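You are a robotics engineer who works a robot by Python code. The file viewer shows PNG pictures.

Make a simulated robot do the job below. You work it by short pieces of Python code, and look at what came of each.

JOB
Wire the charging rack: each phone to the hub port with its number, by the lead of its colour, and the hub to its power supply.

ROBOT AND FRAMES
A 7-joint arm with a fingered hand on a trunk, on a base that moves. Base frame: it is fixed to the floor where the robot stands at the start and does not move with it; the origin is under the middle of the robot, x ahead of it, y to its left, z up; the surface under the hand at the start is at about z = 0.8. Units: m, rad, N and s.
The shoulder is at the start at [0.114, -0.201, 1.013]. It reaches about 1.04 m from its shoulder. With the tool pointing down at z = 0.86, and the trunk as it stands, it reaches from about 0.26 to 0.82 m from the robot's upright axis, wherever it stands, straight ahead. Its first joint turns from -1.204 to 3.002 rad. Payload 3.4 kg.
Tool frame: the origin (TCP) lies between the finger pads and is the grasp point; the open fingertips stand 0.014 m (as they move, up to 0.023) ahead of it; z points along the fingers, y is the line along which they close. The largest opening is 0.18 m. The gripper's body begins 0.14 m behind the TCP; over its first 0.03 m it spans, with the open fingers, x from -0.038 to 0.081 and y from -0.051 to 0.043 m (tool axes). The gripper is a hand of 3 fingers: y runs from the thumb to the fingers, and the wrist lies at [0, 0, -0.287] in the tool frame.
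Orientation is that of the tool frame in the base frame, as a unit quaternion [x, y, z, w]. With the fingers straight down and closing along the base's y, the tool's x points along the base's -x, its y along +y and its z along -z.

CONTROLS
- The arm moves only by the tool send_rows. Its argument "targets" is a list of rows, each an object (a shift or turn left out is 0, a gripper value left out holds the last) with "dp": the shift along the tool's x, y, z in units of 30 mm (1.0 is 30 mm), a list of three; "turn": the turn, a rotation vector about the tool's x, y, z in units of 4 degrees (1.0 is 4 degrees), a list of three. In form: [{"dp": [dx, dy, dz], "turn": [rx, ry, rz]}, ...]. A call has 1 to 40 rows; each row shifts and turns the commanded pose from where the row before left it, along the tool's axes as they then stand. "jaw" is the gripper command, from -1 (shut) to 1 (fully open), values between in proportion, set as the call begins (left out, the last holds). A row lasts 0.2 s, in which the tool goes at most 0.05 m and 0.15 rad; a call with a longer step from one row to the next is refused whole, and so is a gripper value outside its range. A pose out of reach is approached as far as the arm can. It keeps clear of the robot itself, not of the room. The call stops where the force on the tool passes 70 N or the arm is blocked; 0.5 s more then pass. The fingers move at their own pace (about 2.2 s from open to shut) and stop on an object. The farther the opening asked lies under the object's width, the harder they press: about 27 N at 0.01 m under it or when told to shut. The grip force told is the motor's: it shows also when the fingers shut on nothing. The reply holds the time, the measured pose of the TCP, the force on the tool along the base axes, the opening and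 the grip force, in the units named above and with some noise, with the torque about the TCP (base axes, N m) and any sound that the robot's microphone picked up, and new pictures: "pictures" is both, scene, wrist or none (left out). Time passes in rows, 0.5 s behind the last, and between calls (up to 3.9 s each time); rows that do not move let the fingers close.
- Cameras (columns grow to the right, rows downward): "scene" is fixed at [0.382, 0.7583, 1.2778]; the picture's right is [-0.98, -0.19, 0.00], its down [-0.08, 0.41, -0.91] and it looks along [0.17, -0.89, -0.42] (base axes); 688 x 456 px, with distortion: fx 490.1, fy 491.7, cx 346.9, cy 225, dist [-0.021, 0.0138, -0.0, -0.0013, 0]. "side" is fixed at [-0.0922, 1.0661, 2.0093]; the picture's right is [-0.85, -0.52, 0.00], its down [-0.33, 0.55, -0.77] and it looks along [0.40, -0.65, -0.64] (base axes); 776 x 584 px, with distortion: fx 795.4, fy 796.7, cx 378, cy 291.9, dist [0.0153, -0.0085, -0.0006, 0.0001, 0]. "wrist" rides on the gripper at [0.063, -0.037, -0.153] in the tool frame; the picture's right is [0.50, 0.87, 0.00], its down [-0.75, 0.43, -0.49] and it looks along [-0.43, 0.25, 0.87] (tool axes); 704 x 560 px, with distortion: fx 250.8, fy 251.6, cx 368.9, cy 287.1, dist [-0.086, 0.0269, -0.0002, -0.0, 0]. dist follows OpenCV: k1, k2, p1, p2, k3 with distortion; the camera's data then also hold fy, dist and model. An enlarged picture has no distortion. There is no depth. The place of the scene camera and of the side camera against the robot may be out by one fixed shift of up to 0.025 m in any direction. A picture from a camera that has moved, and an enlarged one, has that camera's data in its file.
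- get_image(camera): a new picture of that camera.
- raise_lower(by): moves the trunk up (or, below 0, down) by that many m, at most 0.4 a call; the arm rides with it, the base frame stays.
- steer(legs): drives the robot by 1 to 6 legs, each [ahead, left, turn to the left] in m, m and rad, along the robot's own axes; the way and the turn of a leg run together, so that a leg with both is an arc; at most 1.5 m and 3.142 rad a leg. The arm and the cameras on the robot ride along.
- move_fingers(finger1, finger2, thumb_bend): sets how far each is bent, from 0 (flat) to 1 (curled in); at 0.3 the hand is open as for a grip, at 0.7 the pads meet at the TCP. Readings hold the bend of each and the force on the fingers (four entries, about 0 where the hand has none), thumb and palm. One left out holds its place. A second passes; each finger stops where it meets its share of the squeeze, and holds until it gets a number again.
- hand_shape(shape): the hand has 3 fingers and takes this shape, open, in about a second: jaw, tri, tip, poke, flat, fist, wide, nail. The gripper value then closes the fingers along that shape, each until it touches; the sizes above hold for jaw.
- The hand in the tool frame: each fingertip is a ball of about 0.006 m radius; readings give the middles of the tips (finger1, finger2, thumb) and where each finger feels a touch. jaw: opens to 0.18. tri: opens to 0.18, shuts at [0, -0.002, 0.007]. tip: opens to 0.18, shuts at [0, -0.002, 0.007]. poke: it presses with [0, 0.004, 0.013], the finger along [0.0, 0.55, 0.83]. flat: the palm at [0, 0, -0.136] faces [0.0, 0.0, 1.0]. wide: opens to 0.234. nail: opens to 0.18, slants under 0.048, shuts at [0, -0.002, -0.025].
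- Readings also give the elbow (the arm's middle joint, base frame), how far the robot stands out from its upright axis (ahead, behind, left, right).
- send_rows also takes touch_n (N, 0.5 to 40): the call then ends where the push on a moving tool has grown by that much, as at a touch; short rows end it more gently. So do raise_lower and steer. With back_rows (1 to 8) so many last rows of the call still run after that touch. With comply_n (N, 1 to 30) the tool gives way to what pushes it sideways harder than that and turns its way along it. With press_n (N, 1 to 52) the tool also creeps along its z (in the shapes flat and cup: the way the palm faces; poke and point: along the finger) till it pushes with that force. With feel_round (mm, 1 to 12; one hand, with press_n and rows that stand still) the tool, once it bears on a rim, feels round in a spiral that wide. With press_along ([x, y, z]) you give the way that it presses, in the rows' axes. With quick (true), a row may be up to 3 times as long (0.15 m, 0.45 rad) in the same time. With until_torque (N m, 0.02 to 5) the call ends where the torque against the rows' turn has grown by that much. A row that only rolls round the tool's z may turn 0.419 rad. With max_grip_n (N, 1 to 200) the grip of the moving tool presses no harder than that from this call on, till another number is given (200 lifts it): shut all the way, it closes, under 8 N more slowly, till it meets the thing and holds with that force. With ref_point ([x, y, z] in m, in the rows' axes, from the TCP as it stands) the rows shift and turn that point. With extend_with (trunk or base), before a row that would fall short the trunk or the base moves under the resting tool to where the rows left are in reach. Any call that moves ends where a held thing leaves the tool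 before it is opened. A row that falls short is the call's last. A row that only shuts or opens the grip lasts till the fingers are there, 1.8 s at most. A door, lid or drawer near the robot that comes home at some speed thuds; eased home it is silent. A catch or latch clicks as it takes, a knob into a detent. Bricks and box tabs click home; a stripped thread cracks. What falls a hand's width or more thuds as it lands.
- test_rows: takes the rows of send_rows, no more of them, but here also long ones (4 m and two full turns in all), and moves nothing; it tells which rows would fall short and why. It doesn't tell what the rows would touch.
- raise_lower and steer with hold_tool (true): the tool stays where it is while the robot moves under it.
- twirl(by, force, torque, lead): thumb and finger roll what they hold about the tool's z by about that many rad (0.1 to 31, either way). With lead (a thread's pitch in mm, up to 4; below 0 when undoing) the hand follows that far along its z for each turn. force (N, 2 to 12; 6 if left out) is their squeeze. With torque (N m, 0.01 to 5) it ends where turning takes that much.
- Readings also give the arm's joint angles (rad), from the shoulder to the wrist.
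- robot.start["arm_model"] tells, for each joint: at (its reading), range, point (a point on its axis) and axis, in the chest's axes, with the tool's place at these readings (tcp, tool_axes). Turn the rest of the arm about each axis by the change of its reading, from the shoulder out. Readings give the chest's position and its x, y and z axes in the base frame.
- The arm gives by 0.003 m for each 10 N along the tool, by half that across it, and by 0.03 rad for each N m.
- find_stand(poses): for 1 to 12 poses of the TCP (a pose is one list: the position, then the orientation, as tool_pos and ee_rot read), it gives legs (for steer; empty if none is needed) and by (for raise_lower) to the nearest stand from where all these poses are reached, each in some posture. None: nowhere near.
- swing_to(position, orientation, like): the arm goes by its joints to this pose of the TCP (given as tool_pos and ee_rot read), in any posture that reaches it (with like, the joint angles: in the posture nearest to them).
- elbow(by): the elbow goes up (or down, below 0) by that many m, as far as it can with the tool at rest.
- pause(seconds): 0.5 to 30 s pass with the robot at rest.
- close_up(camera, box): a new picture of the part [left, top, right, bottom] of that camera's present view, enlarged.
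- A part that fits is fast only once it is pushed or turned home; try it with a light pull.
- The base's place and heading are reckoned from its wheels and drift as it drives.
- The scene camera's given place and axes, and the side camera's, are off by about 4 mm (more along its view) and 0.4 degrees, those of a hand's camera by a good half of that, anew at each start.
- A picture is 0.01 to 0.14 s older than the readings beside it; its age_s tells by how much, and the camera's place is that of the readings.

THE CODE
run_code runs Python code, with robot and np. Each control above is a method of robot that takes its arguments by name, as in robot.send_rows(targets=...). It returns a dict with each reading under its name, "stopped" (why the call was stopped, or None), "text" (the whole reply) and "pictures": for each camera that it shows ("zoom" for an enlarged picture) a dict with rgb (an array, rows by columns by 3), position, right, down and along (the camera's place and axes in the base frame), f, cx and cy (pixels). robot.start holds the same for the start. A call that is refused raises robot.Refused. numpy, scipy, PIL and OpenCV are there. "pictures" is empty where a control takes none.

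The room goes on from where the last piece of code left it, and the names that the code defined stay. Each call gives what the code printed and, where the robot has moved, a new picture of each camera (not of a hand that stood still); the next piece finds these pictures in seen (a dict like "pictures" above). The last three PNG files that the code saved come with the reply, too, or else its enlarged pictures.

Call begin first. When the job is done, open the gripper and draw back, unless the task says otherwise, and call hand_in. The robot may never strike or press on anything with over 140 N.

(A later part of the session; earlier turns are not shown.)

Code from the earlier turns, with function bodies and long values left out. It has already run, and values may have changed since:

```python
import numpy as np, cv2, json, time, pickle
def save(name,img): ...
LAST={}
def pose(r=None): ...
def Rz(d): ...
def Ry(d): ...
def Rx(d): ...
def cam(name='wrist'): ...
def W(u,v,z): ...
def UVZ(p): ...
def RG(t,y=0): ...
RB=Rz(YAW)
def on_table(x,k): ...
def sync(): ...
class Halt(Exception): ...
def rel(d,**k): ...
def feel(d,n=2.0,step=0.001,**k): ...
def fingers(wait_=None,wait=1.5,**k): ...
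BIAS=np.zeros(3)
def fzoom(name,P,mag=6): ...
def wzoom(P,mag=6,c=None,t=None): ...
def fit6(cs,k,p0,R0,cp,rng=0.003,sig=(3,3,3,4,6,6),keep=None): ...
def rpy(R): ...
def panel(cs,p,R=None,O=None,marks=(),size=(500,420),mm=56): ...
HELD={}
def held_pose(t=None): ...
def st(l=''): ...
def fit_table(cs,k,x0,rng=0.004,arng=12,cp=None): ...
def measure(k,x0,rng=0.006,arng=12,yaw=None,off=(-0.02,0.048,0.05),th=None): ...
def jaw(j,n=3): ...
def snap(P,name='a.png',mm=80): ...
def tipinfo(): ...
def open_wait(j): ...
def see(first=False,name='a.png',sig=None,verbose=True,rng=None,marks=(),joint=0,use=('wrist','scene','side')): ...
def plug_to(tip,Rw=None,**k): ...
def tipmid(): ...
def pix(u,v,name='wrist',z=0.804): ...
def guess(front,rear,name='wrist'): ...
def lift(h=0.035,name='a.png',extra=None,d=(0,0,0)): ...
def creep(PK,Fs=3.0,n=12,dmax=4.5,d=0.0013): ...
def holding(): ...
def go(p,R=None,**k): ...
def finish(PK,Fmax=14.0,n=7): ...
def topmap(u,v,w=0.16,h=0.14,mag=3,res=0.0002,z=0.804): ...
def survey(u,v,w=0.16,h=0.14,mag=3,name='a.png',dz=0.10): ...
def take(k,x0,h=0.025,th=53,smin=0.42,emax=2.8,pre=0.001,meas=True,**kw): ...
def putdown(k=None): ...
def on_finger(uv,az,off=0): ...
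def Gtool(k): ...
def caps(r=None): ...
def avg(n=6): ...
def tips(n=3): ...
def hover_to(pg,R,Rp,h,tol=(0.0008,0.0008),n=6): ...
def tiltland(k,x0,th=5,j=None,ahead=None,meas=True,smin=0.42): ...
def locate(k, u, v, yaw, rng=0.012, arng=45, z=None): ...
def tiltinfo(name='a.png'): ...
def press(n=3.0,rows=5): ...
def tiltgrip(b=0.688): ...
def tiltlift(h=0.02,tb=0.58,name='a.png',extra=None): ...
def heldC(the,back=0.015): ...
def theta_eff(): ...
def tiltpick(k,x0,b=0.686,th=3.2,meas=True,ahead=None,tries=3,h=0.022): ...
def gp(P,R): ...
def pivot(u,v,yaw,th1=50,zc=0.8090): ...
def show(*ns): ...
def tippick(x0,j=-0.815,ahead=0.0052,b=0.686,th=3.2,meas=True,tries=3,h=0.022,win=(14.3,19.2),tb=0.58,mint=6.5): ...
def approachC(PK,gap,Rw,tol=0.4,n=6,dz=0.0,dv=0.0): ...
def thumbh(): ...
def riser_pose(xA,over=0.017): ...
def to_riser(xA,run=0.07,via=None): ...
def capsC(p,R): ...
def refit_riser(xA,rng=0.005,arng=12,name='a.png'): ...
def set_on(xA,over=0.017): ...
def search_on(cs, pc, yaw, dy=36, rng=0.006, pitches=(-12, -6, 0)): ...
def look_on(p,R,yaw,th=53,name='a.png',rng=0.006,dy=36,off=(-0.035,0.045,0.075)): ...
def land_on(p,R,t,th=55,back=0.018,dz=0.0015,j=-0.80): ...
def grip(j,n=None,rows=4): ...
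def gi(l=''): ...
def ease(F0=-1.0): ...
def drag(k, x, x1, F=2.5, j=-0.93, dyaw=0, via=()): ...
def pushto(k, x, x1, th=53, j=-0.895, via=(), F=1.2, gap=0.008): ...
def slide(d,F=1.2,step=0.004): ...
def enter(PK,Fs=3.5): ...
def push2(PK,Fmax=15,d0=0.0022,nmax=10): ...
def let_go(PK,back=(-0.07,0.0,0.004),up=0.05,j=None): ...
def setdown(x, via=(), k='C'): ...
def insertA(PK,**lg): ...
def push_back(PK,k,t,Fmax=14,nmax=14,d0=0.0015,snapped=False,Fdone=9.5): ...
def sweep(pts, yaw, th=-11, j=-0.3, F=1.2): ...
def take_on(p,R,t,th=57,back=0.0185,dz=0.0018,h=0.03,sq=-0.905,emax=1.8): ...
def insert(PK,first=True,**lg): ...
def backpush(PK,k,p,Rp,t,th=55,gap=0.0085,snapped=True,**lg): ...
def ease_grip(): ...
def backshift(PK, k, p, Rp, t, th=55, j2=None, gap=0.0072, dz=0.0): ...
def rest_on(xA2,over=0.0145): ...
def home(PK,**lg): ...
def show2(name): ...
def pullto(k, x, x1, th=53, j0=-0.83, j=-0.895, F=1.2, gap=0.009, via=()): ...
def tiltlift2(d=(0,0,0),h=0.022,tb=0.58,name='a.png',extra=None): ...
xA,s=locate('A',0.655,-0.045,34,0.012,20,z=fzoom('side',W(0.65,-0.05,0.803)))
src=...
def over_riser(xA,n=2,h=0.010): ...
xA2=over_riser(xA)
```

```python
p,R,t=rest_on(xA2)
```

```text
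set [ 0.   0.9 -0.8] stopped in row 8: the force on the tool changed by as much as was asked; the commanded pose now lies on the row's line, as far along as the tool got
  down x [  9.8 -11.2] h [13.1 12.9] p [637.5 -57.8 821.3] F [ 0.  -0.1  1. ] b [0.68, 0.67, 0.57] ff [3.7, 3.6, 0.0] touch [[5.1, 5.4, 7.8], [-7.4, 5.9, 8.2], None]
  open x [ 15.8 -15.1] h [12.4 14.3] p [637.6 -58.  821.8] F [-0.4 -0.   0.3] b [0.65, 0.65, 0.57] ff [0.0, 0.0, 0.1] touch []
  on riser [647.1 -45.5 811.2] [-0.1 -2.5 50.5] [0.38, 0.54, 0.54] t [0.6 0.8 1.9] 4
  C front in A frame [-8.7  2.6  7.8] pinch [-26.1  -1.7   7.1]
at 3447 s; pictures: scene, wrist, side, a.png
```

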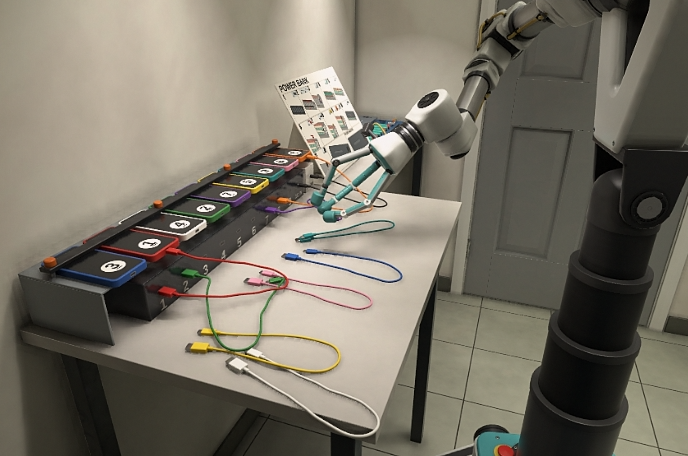

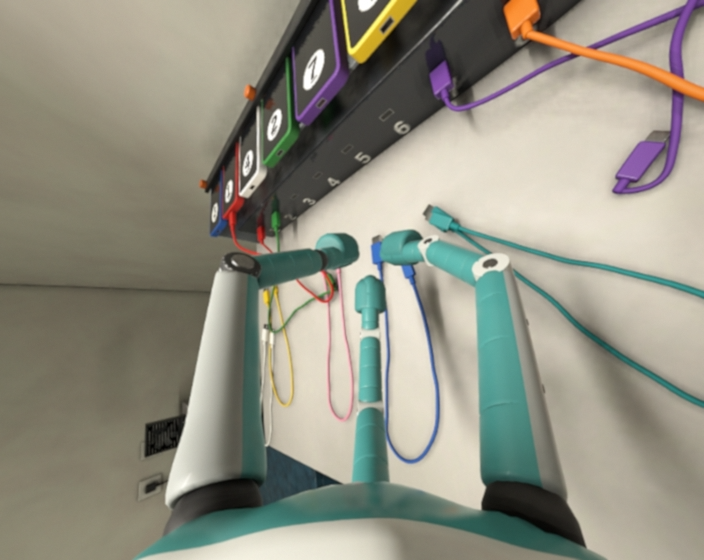

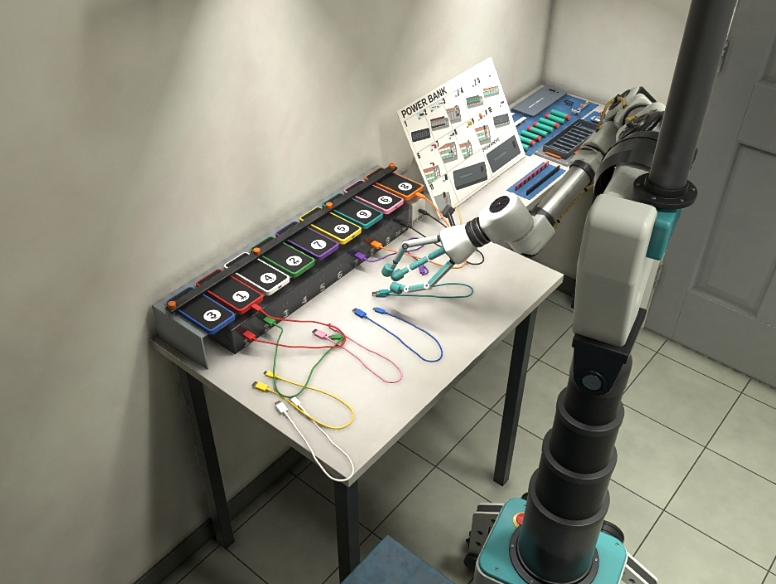

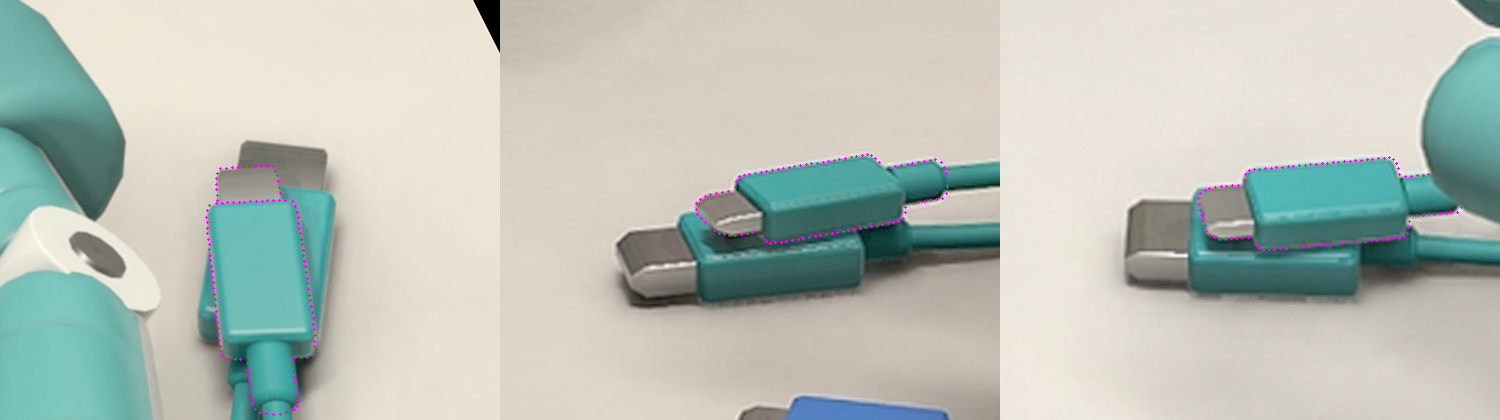

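```python
src='''
def refit_held(pis=(-6,0,6,12),name='a.png'):
    # refit the held plug from several starting pitches, in the pictures of the last look
    pt,Rt=pose(); t=HELD['t']; p0,R0=held_pose(t); k=HELD['k']; Gw=p0-0.017*R0[:,0]; best=[]; ya=rpy(Rt@HELD['Rp0'])[2]
    for pi in pis:
        Rn=RB@Rz(ya)@Ry(pi)
        for pn in (p0,):
            p,R,q,O=fit6(HELD['cs'],k,pn,Rn,caps(),rng=0.0018,sig=(2,2,2,6,6,6))
            best.append((sum(x[1]*w for x,w in zip(q,(1.3,1,1))),p,R,O,q))
    s,p,R,O,q=max(best,key=lambda b:b[0]); HELD['img']=panel(HELD['cs'],p,R,O); save(name,HELD['img'])
    HELD['p']=Rt.T@(p-t-pt); HELD['R']=Rt.T@R
    print('  refit',rpy(R),[x[1] for x in q],'grip',np.round(HELD['R'].T@(HELD['G']-HELD['p'])*1000,1),'theta',round(theta_eff(),1))
'''
open('/workdir/lib49.py','w').write(src); exec(src)
take_on(p,R,t,back=0.019,dz=0.0012,sq=-0.905,h=0.015); refit_held()
```

```text
landed [-1.1 -1.5  0.5] x [ 12.6 -12.5] h [10.9 11. ] None
  touch p [633.7 -64.1 820.8] F [ 0.1 -0.5 -0.1] b [0.66, 0.66, 0.66] ff [0.0, 0.2, 0.1] touch []
!! stopped in row 3: the held thing left the tool; the commanded pose is now the measured one
  closed tips [[11.0, 5.0, 6.7], [-12.1, 7.8, 7.9], [-0.4, -11.9, 7.2]] ff [1.0, 1.0, 0.0] w 0.0117 gf 0.0 F [ 0.   0.3 -0.1] touch [[6.1, 5.9, 7.9], [-6.2, 8.3, 8.4], None]
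  grip [5.5, 5.3] after 3 s
  lifted p [633.8 -63.5 837.9] F [-0.1  0.1 -0.5] b [0.67, 0.68, 0.68] ff [8.8, 8.8, 0.0] touch [[6.5, 7.1, 11.4], [-7.4, 7.5, 11.1], None]
  t [2.  0.6 1.8] 4 tip [654.12 -37.7  825.98] rpy [ 4.4 -0.9 51.4] slip [0.7 2.  0. ] [0.32, 0.34, 0.25]
  grip in plug frame [-19.3  -1.6   1.9]
  held tips [[10.5, 6.5, 8.4], [-10.1, 4.7, 7.0], [-0.2, -10.1, 7.0]] ff [10.5, 10.2, 0.0] w 0.0091 gf 0.0 F [-0.1 -0.  -0.1] touch [[7.1, 8.0, 11.2], [-6.1, 7.2, 11.5], None]
  theta 56.1
  refit [ 6.5 -0.9 51. ] [0.32, 0.35, 0.25] grip [-19.4  -1.6   2. ] theta 56.1
at 3469 s; pictures: scene, wrist, side, a.png
```

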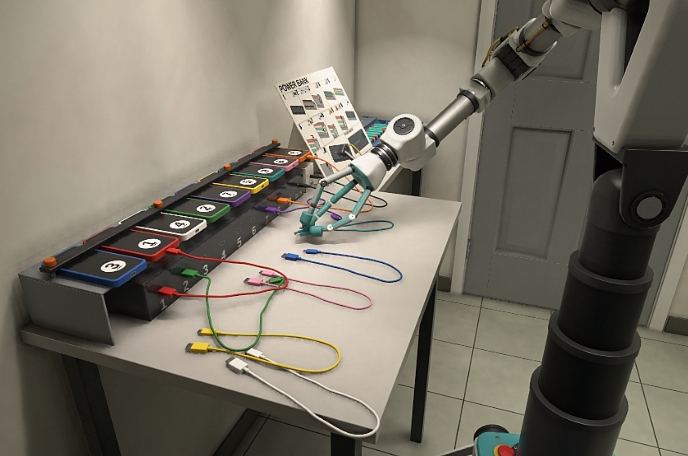

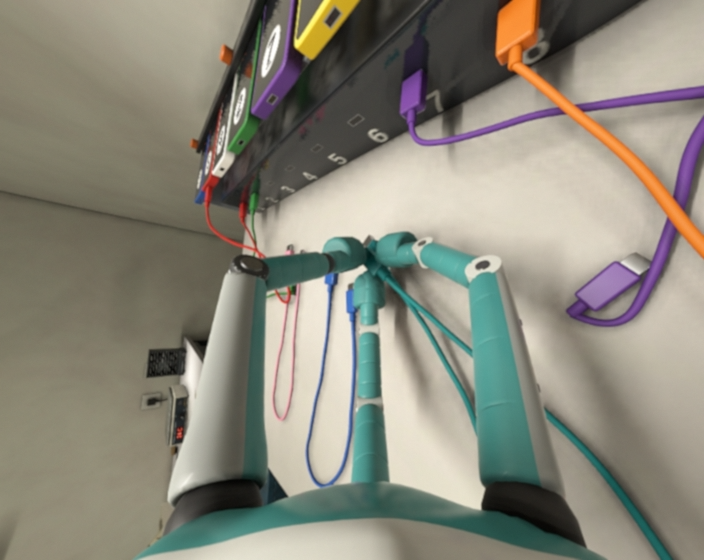

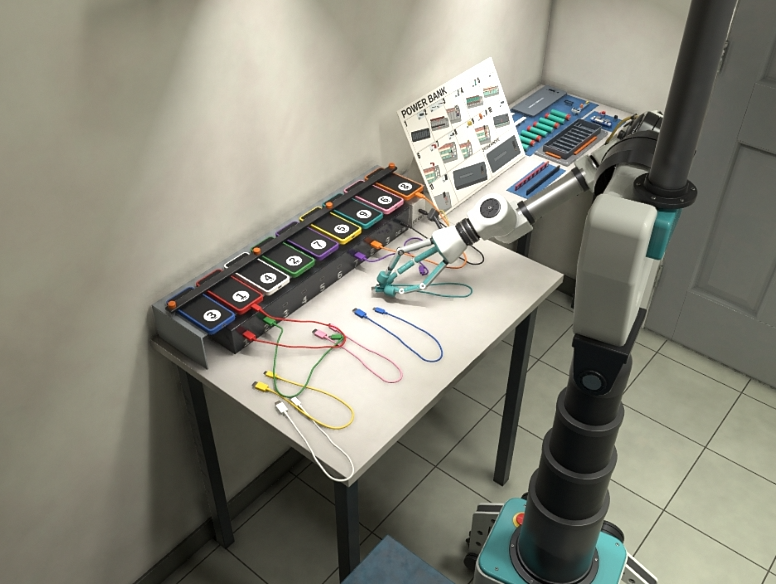

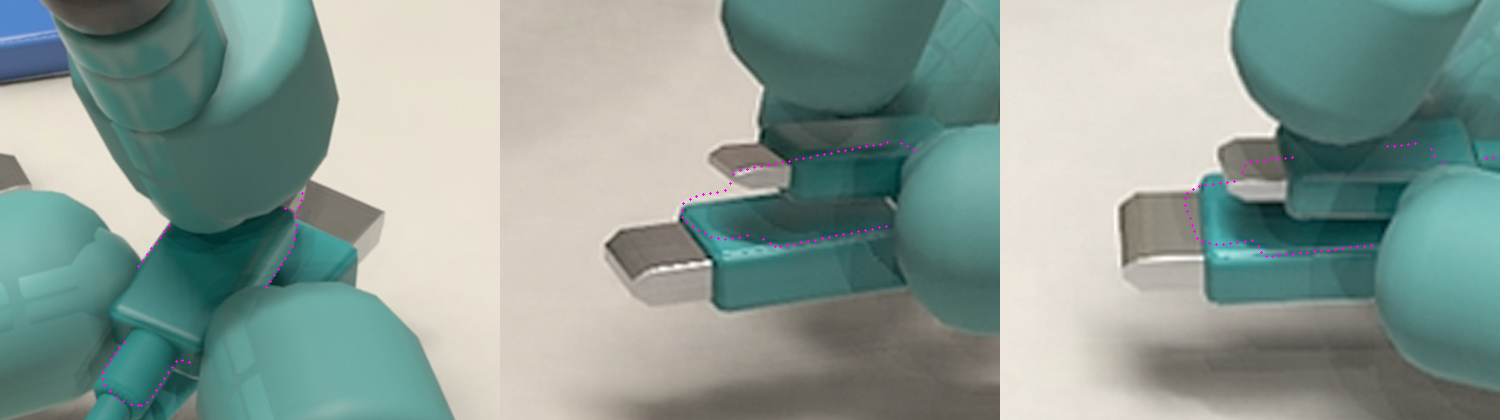

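```python
rel([0,0,-0.010],step=0.003,w=0,soft=True); feel([0,0,-0.008],1.0,soft=True); gi('down'); print(tipinfo())
HELD.clear(); ok=open_wait(-0.79); st('open'); sync()
rel([0,0,0.012],step=0.003,w=0,soft=True,lrn=False); rel([0,0,0.03],step=0.008,w=0,soft=True)
p,R,t,img=look_on(p,R,45)
c=cam(); cs=[fzoom('scene',p),fzoom('side',p)]
xA3,s=fit_table(cs,'A',xA2,0.005,14,cp=capsC(p,R)); print(np.round(xA3*[1000,1000,1],1),s)
pa,Ra=on_table(xA3,'A'); print('  C front in A frame',np.round(Ra.T@(p-pa)*1000,1),'pinch',np.round(Ra.T@(p-0.018*R[:,0]-pa)*1000,1))
```

```text
down tips [[9.0, 4.9, 7.0], [-10.1, 5.7, 7.7], [0.7, -10.4, 6.9]] ff [1.4, 0.0, 0.0] w 0.0088 gf 0.1 F [-0.1  0.2  1. ] touch [[8.1, 8.9, 13.7], None, None]
x [  9.  -10.1] h [14.  12.9]
open p [635.2 -63.4 825.9] F [-0.6 -0.2  6.6] b [0.66, 0.66, 0.66] ff [6.2, 0.0, 0.0] touch [[12.6, 11.0, 14.1], None, None]
  on riser [642.8 -54.  811. ] [ 4.7 -3.3 30.5] [0.14, 0.25, 0.35] t [0.9 0.9 0.1] 4
[660.  -51.3  43.4] 0.4361824405863789
  C front in A frame [-14.3   9.9   7.6] pinch [-31.8  13.9   6.6]
at 3489 s; pictures: scene, wrist, side, a.png
```

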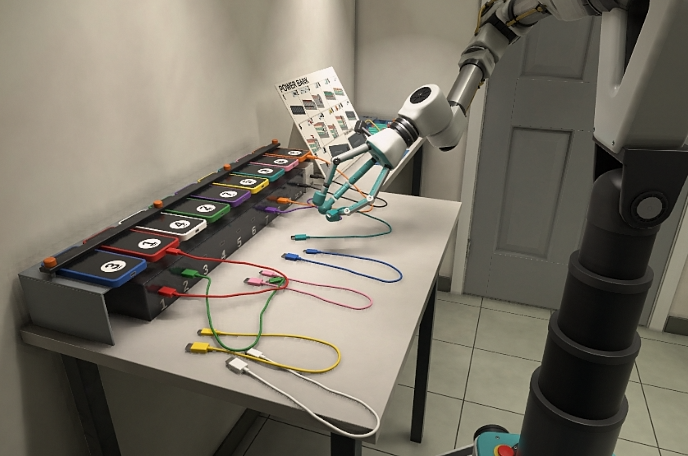

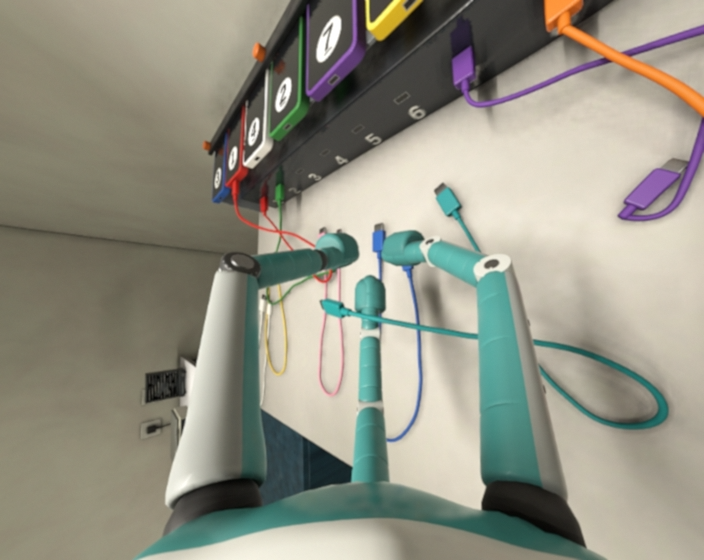

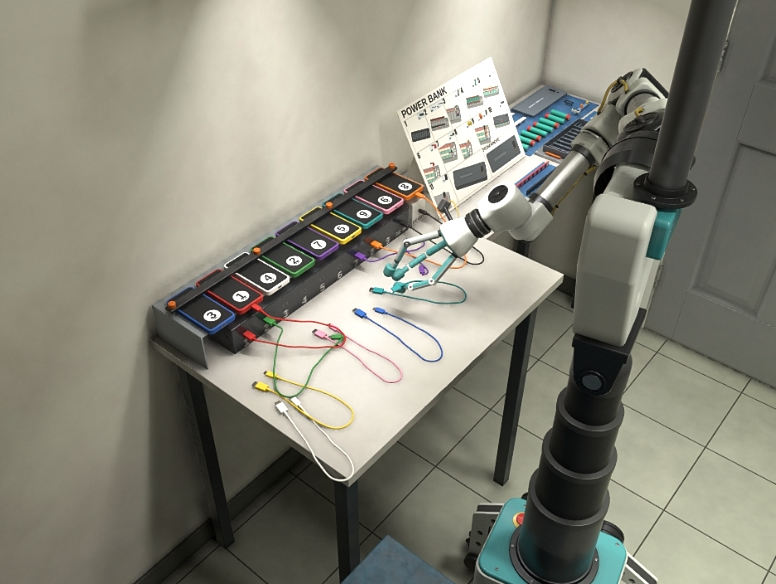

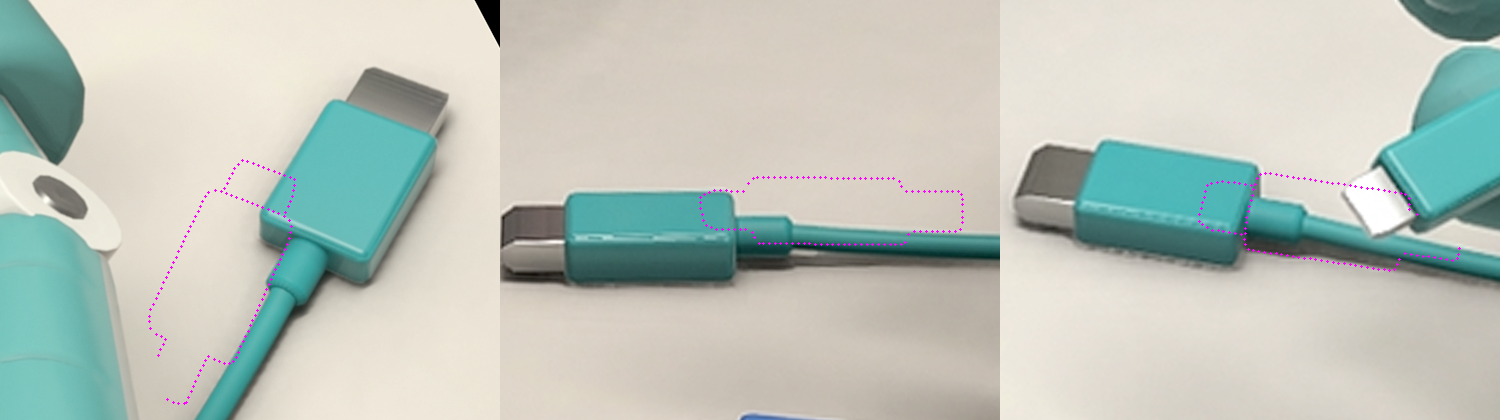

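```python
snap(tipmid(),mm=160); print(tipinfo()); st()
```

```text
x [ 13.9 -14. ] h [81.1 81.6]
 p [588.3 -37.7 892.8] F [ 0.4 -0.  -0.2] b [0.66, 0.66, 0.66] ff [0.1, 0.0, 0.1] touch []
at 3489 s; pictures: a.png
```

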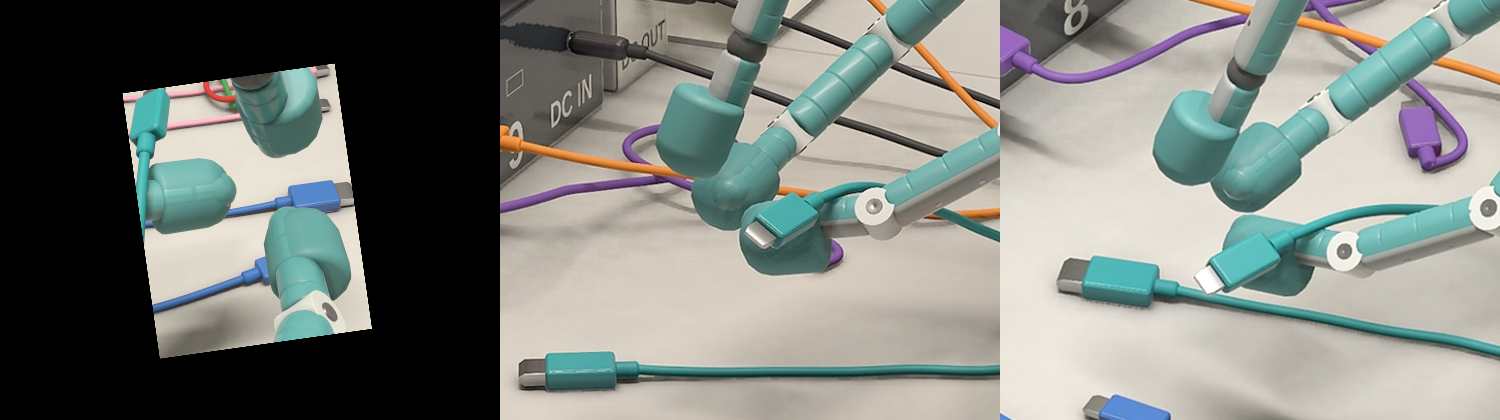

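```python
HELD.clear(); sync()
go(W(0.645,-0.125,0.86),RG(45,20),step=0.006,w=0,soft=True)
go(W(0.655,-0.13,0.826),RG(5,20),step=0.005,w=0.5,soft=True,touch_n=3); st(tipinfo())
snap(tipmid(),mm=160)
```

```text
x [ 14.1 -14. ] h [20.5 19.1] p [ 655.6 -132.1  827.8] F [0.1 0.2 0.1] b [0.66, 0.66, 0.66] ff [0.1, 0.0, 0.0] touch []
at 3497 s; pictures: scene, wrist, side, a.png
```

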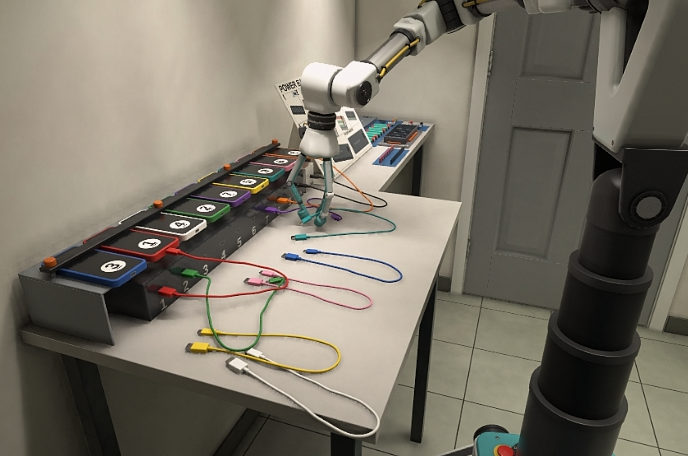

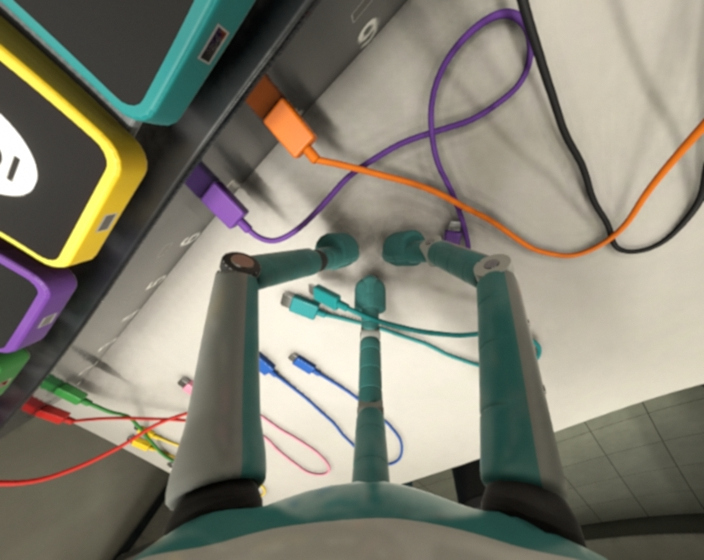

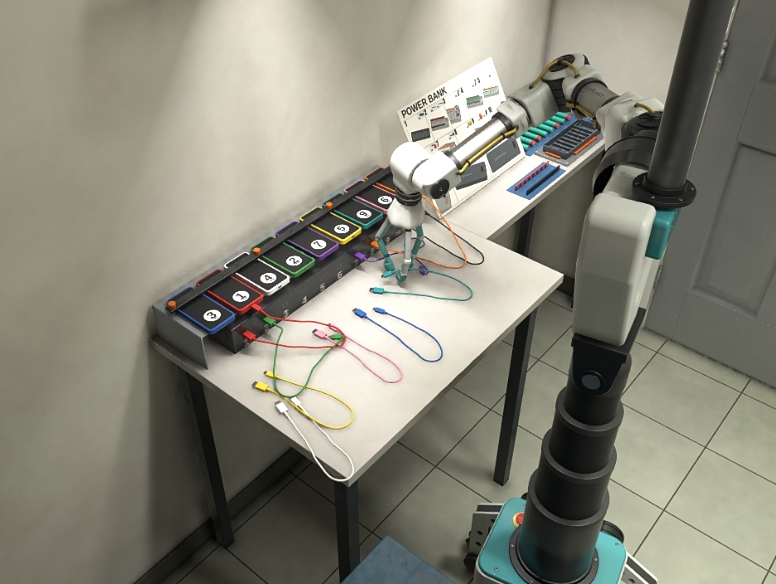

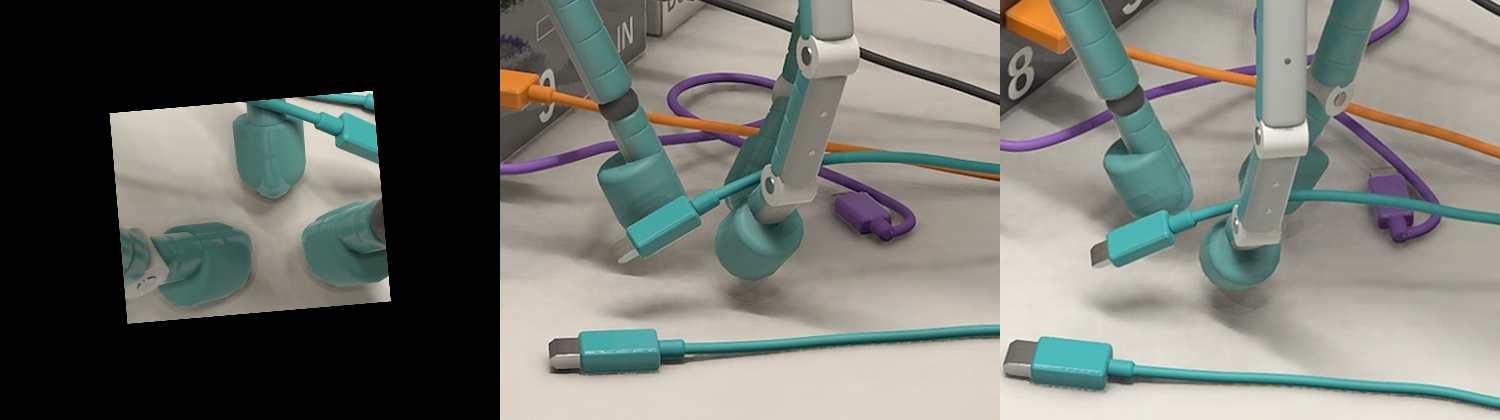

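```python
Rr=RB@Rz(20)@Rx(24)@RB.T@RG(5,0)
print(np.round(UVZ(Rr[:,2]),2))
go(W(0.66,-0.138,0.832),Rr,step=0.004,w=0,soft=True,touch_n=3)
fingers(finger2=0.54,wait=0.6); st(tipinfo())
snap(tipmid(),mm=160)
```

```text
[-0.06  0.41 -0.91]
x [ 14.1 -37. ] h [20.3 38.8] p [ 658.9 -138.7  832.8] F [ 0.3 -0.1 -0.1] b [0.66, 0.54, 0.66] ff [0.0, 0.1, 0.1] touch []
at 3500 s; pictures: scene, wrist, side, a.png
```

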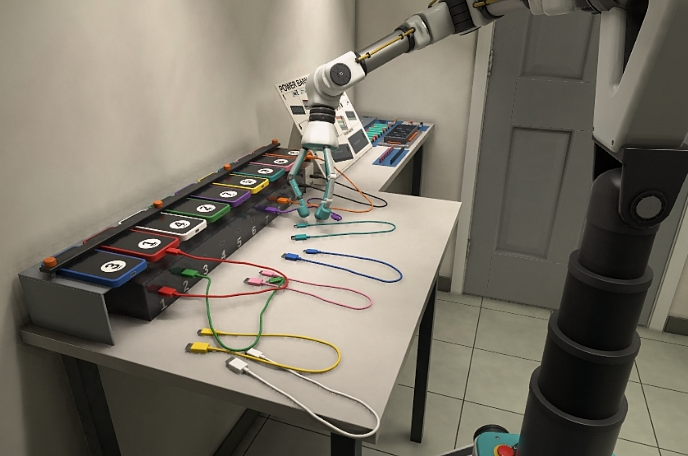

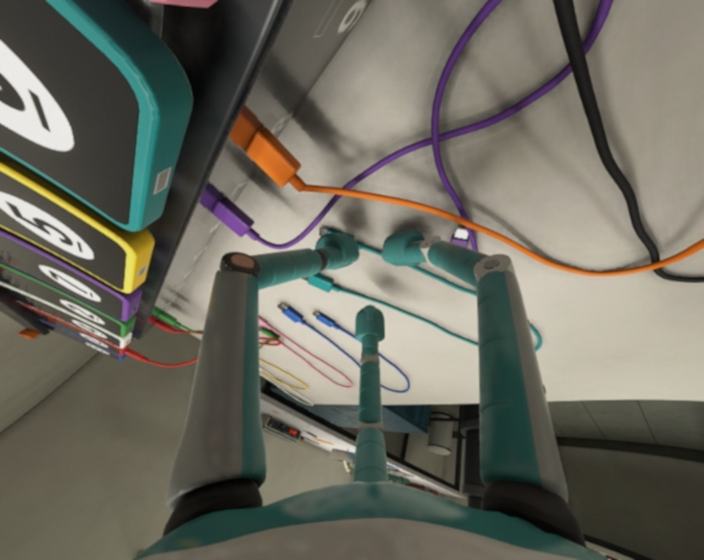

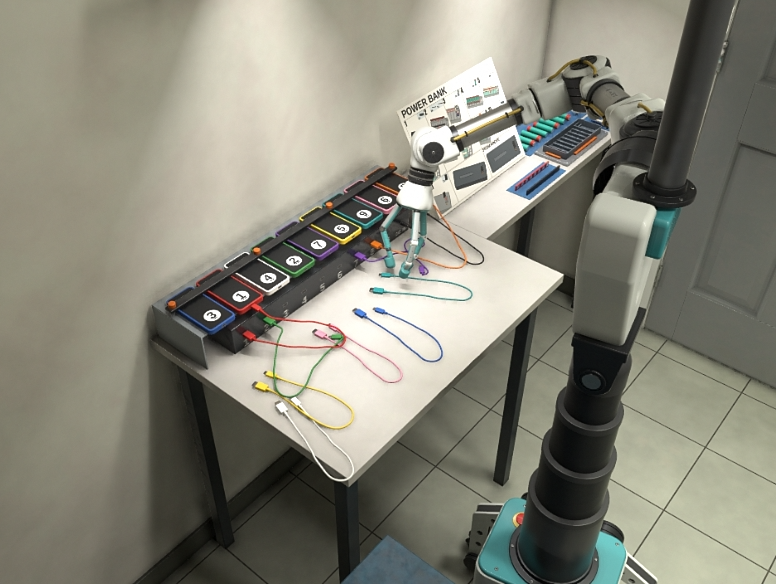

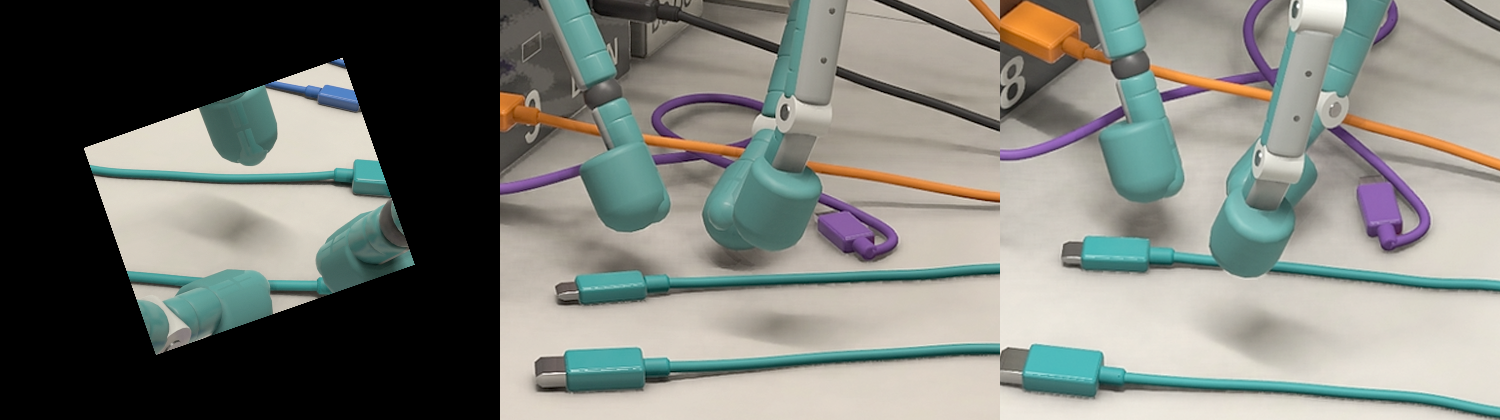

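```python
src='''
def tippick2(x0,j=-0.815,ahead=0.0045,b=0.686,th=3.0,tries=4,d=(0,0,0),off=(-0.02,0.05,0.05),meas=True):
    k='C'; HELD.clear(); jaw(j)
    if meas:
        x0,s,im=measure(k,x0,th=th,off=off)
        if s<0.4: save('a.png',im); raise Halt('poor fit')
    for i in range(tries):
        e=tiltland(k,x0,th=th,j=j,ahead=ahead,meas=False)
        press(3.0); st('  pressed '+tipinfo())
        p,R,t,L,img=tiltinfo(None); bk=-L[:2,0].mean(); ok=False
        x0=np.r_[UVZ(p-t+BIAS)[:2],rpy(R)[2]]
        if rpy(R)[1]>=6.5 and 15<bk<19.5:
            if min(LAST['finger forces'][:2])>1.5: print('  fingers already shut')
            else:
                fingers(finger1=b,finger2=b,wait=1.0); st('  closed '+tipinfo())
                T=LAST.get('touch') or [None,None]; ff=LAST['finger forces']
                ok=T[0] is not None and T[1] is not None and (T[0][2]+T[1][2])/2<0.0089 and abs(T[0][0]+T[1][0])/2<0.0022 and min(ff[:2])>2.8
                if ok: break
                fingers(finger1=0.655,finger2=0.655,wait=0.5)
        HELD.clear(); sync(); rel([0,0,0.012],step=0.003,lrn=False,soft=True); jaw(-0.75); jaw(j)
        z=wzoom(W(x0[0],x0[1],0.803)-0.008*R[:,0],6); x1,s1=fit_table([z],k,x0,0.005,20); print('  again',np.round(x1*[1000,1000,1],1),round(s1,2))
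        if s1>0.38: x0=x1
        else: save('a.png',img); raise Halt('lost sight')
    else: save('a.png',img); raise Halt('not tipped')
    return tiltlift2(d,extra=img)
'''
open('/workdir/lib50.py','w').write(src); exec(src)
sync(); go(W(0.655,-0.12,0.87),RG(5,25),step=0.006,w=0,soft=True); jaw(-0.815)
z=fzoom('side',W(0.665,-0.085,0.803),5)
xC,s=locate('C',0.685,-0.11,35,0.02,25,z=z); xA,s=locate('A',0.668,-0.045,35,0.012,20,z=z)
save('a.png',z['rgb'])
```

```text
locate C [ 691.1 -105.4   36.4] 0.53
locate A [669.1 -49.7  27.8] 0.63
at 3504 s; pictures: scene, wrist, side, a.png
```

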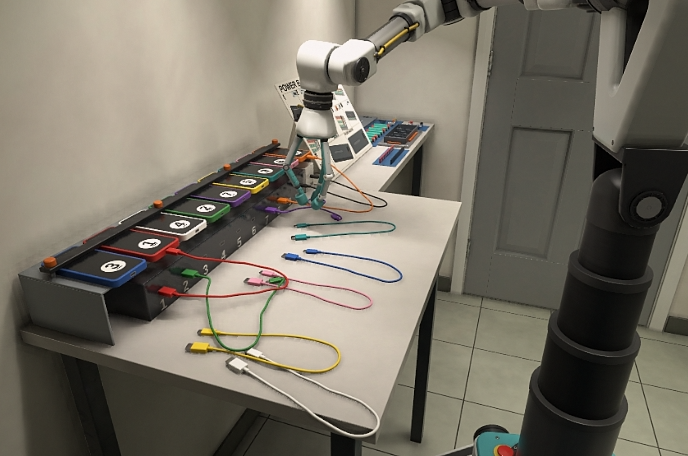

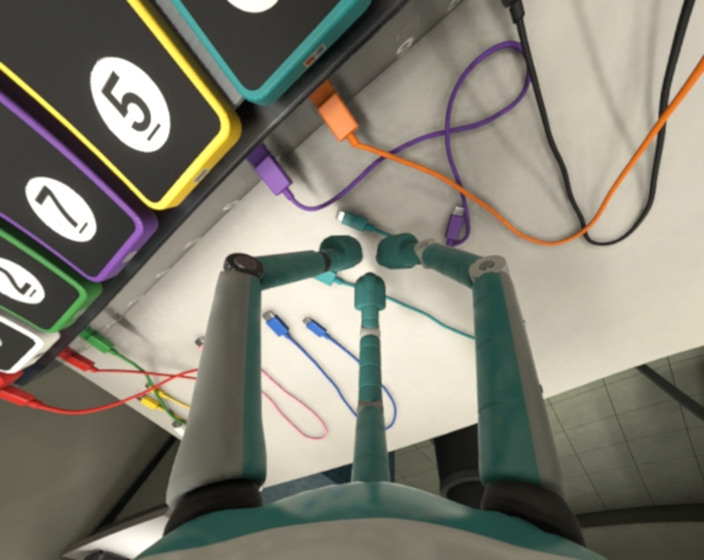

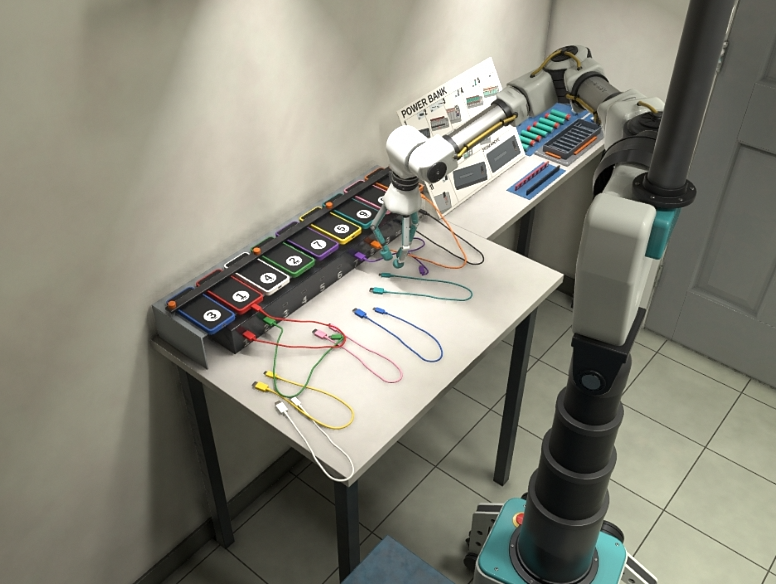

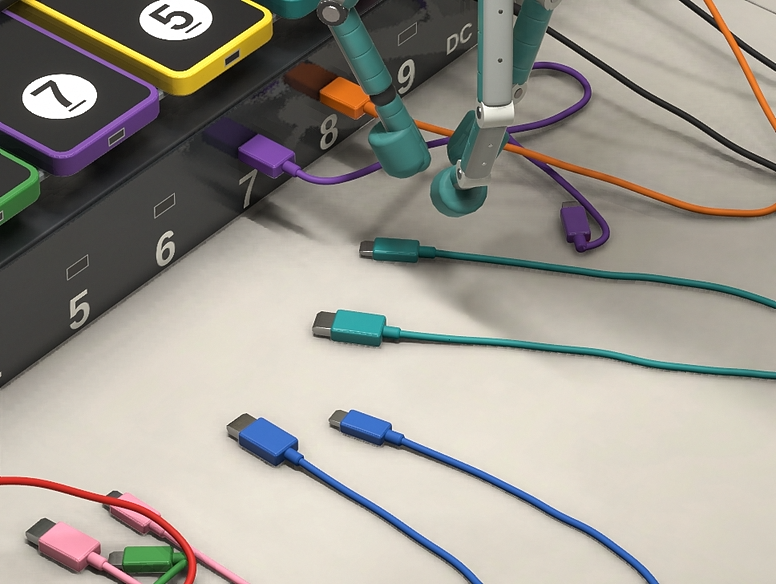

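```python
x,s,im=measure('C',xC,th=53)
pullto('C',x,[0.668,-0.112,30],th=50)
xC,s=locate('C',0.672,-0.112,35,0.012,25,z=fzoom('side',W(0.665,-0.115,0.803)))
x,s,im=measure('C',xC,th=3,off=(-0.02,0.05,0.05)); save('a.png',im)
```

```text
fit C [ 689.2 -107.3   33.4] 0.5
  astride [ 0.2 -2.   2. ] x [ 11.7 -12.4] h [8.1 7.5]
  pulled x [  9.4 -10.6] h [7.6 7.4] p [ 672.  -111.   815.5] F [0.5 0.5 1.7] b [0.68, 0.68, 0.68] ff [1.5, 1.1, 0.0] touch [[5.5, 8.9, 11.9], [-7.1, 7.2, 12.3], None]
locate C [ 670.5 -110.9   35.1] 0.5
fit C [ 669.2 -112.1   35.6] 0.49
at 3528 s; pictures: scene, wrist, side, a.png
```

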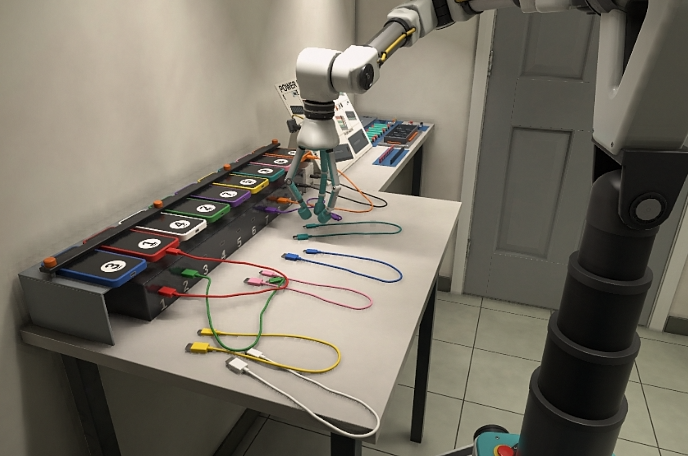

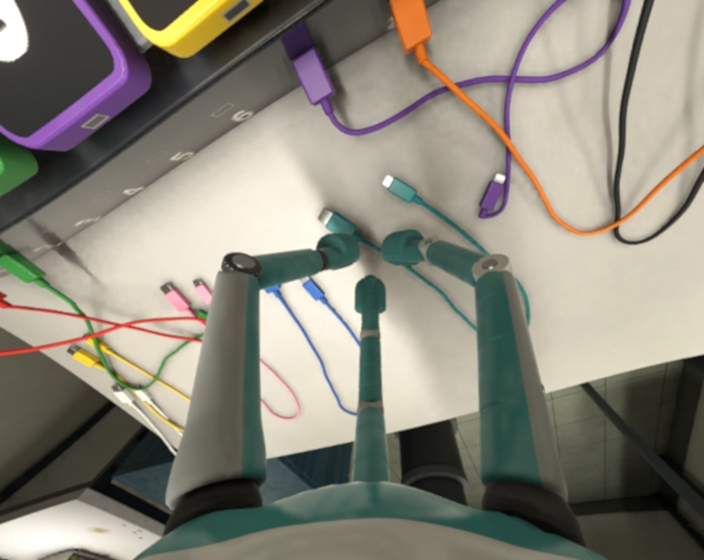

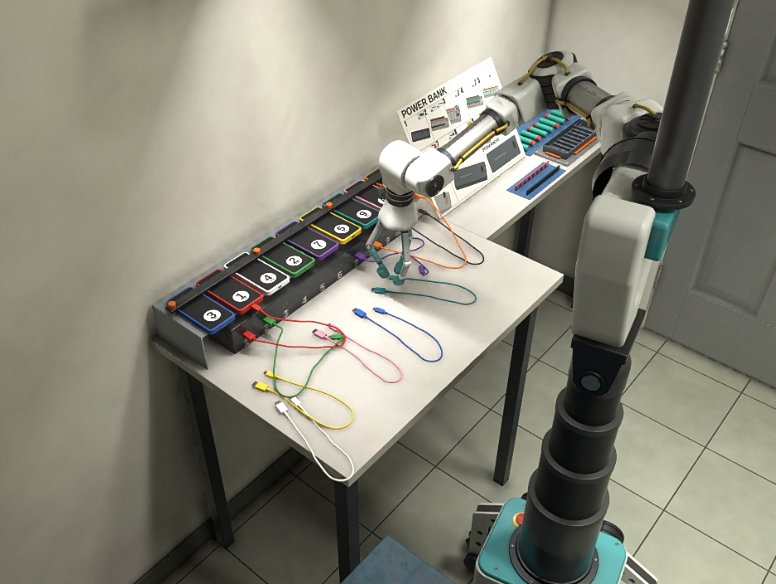

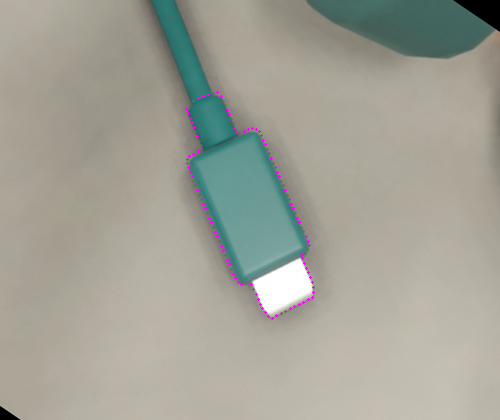

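```python
out=tippick2(x,meas=False)
xA,s=locate('A',0.665,-0.05,30,0.012,20,z=fzoom('side',W(0.655,-0.055,0.803)))
if s>0.45: xA2=over_riser(xA)
```

```text
refit [ 1.1  0.6 -0.2] 0.45
  landed [0.1 0.3 0.6] x [ 14.  -12.8] h [8.6 7.9]
  touch p [ 660.  -118.6  816.5] F [0.2 0.8 1. ] b [0.66, 0.66, 0.66] ff [0.1, 0.1, 1.5] touch [None, None, [0.3, -13.5, 12.9]]
  pressed x [ 13.1 -12.8] h [8.1 7. ] p [ 659.4 -118.8  815.6] F [0.2 0.6 2.7] b [0.66, 0.66, 0.67] ff [0.3, 0.3, 2.0] touch [[10.2, 10.9, 14.5], [-10.8, 10.6, 16.3], [-0.1, -12.0, 10.6]]
no sockets seen
  tilt [ 2.4 12.4 35.3] [0.31, 0.29, 0.33] tips in plug frame [[-18.5, -12.3, 2.3], [-20.6, 13.6, 0.8], [2.7, 1.6, 7.2]]
  again [ 667.4 -114.5   36.2] 0.49
  refit [ 0.2  0.9 -0.1] 0.47
  landed [0.7 0.8 1.2] x [ 11.7 -13.5] h [10.5 10.5]
  touch p [ 657.8 -119.8  817.1] F [0.4 0.5 1.2] b [0.66, 0.66, 0.66] ff [0.0, 0.0, 1.4] touch [None, None, [0.1, -14.0, 13.6]]
  pressed x [ 11.7 -13.5] h [9.2 9.2] p [ 657.6 -119.6  815.8] F [0.7 1.1 2.7] b [0.66, 0.66, 0.66] ff [0.0, 0.0, 2.6] touch [None, None, [-0.2, -11.8, 10.9]]
no sockets seen
  tilt [ 3.1 13.  35.8] [0.32, 0.32, 0.35] tips in plug frame [[-18.7, -10.6, 2.8], [-18.0, 14.6, 1.6], [3.2, 1.2, 8.6]]
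  closed x [10.  -9.7] h [7.1 6.7] p [ 657.6 -120.8  814.8] F [0.1 0.1 3.4] b [0.68, 0.68, 0.66] ff [4.7, 5.1, 2.6] touch [[5.5, 5.5, 7.7], [-6.2, 6.5, 8.9], [-1.0, -12.3, 11.9]]
  up x [ 11.3 -10.3] h [15.3 14.9] p [ 657.4 -118.9  822. ] F [ 0.   0.2 -0.4] b [0.68, 0.68, 0.67] ff [3.6, 3.6, 0.2] touch [[5.9, 6.4, 6.6], [-6.5, 6.2, 7.8], [0.1, -10.3, 12.2]]
  up x [10.3 -9.4] h [28.5 28.8] p [ 657.2 -120.4  835.9] F [-0.1  0.2 -0. ] b [0.67, 0.68, 0.57] ff [3.9, 3.8, 0.0] touch [[6.6, 6.2, 6.3], [-5.4, 5.5, 6.6], None]
  t [1.4 0.6 0.9] 1 tip [ 673.57 -111.26  823.58] rpy [ 1.3  8.  32.9] slip [ 0.9 -1.1 -0.2] [0.47, 0.42, 0.44]
  grip [-16.8   0.2   2.5]
locate A [663.6 -53.6  32.7] 0.62
  t [0.9 0.9 1.6] 3 tip [660.87 -55.19 820.14] rpy [-0.5  0.8 33.1] slip [ 0.8  0.1 -1.6] [0.44, 0.45, 0.42]
  riser [661.8 -55.1  33.2] 0.49
  t [1.4 0.2 2.1] 3 tip [659.92 -57.45 822.04] rpy [ 1.3  0.2 33.2] slip [-1.2  0.2  0.4] [0.44, 0.48, 0.49]
  riser [661.7 -54.9  33.4] 0.53
at 3583 s; pictures: scene, wrist, side, a.png
```

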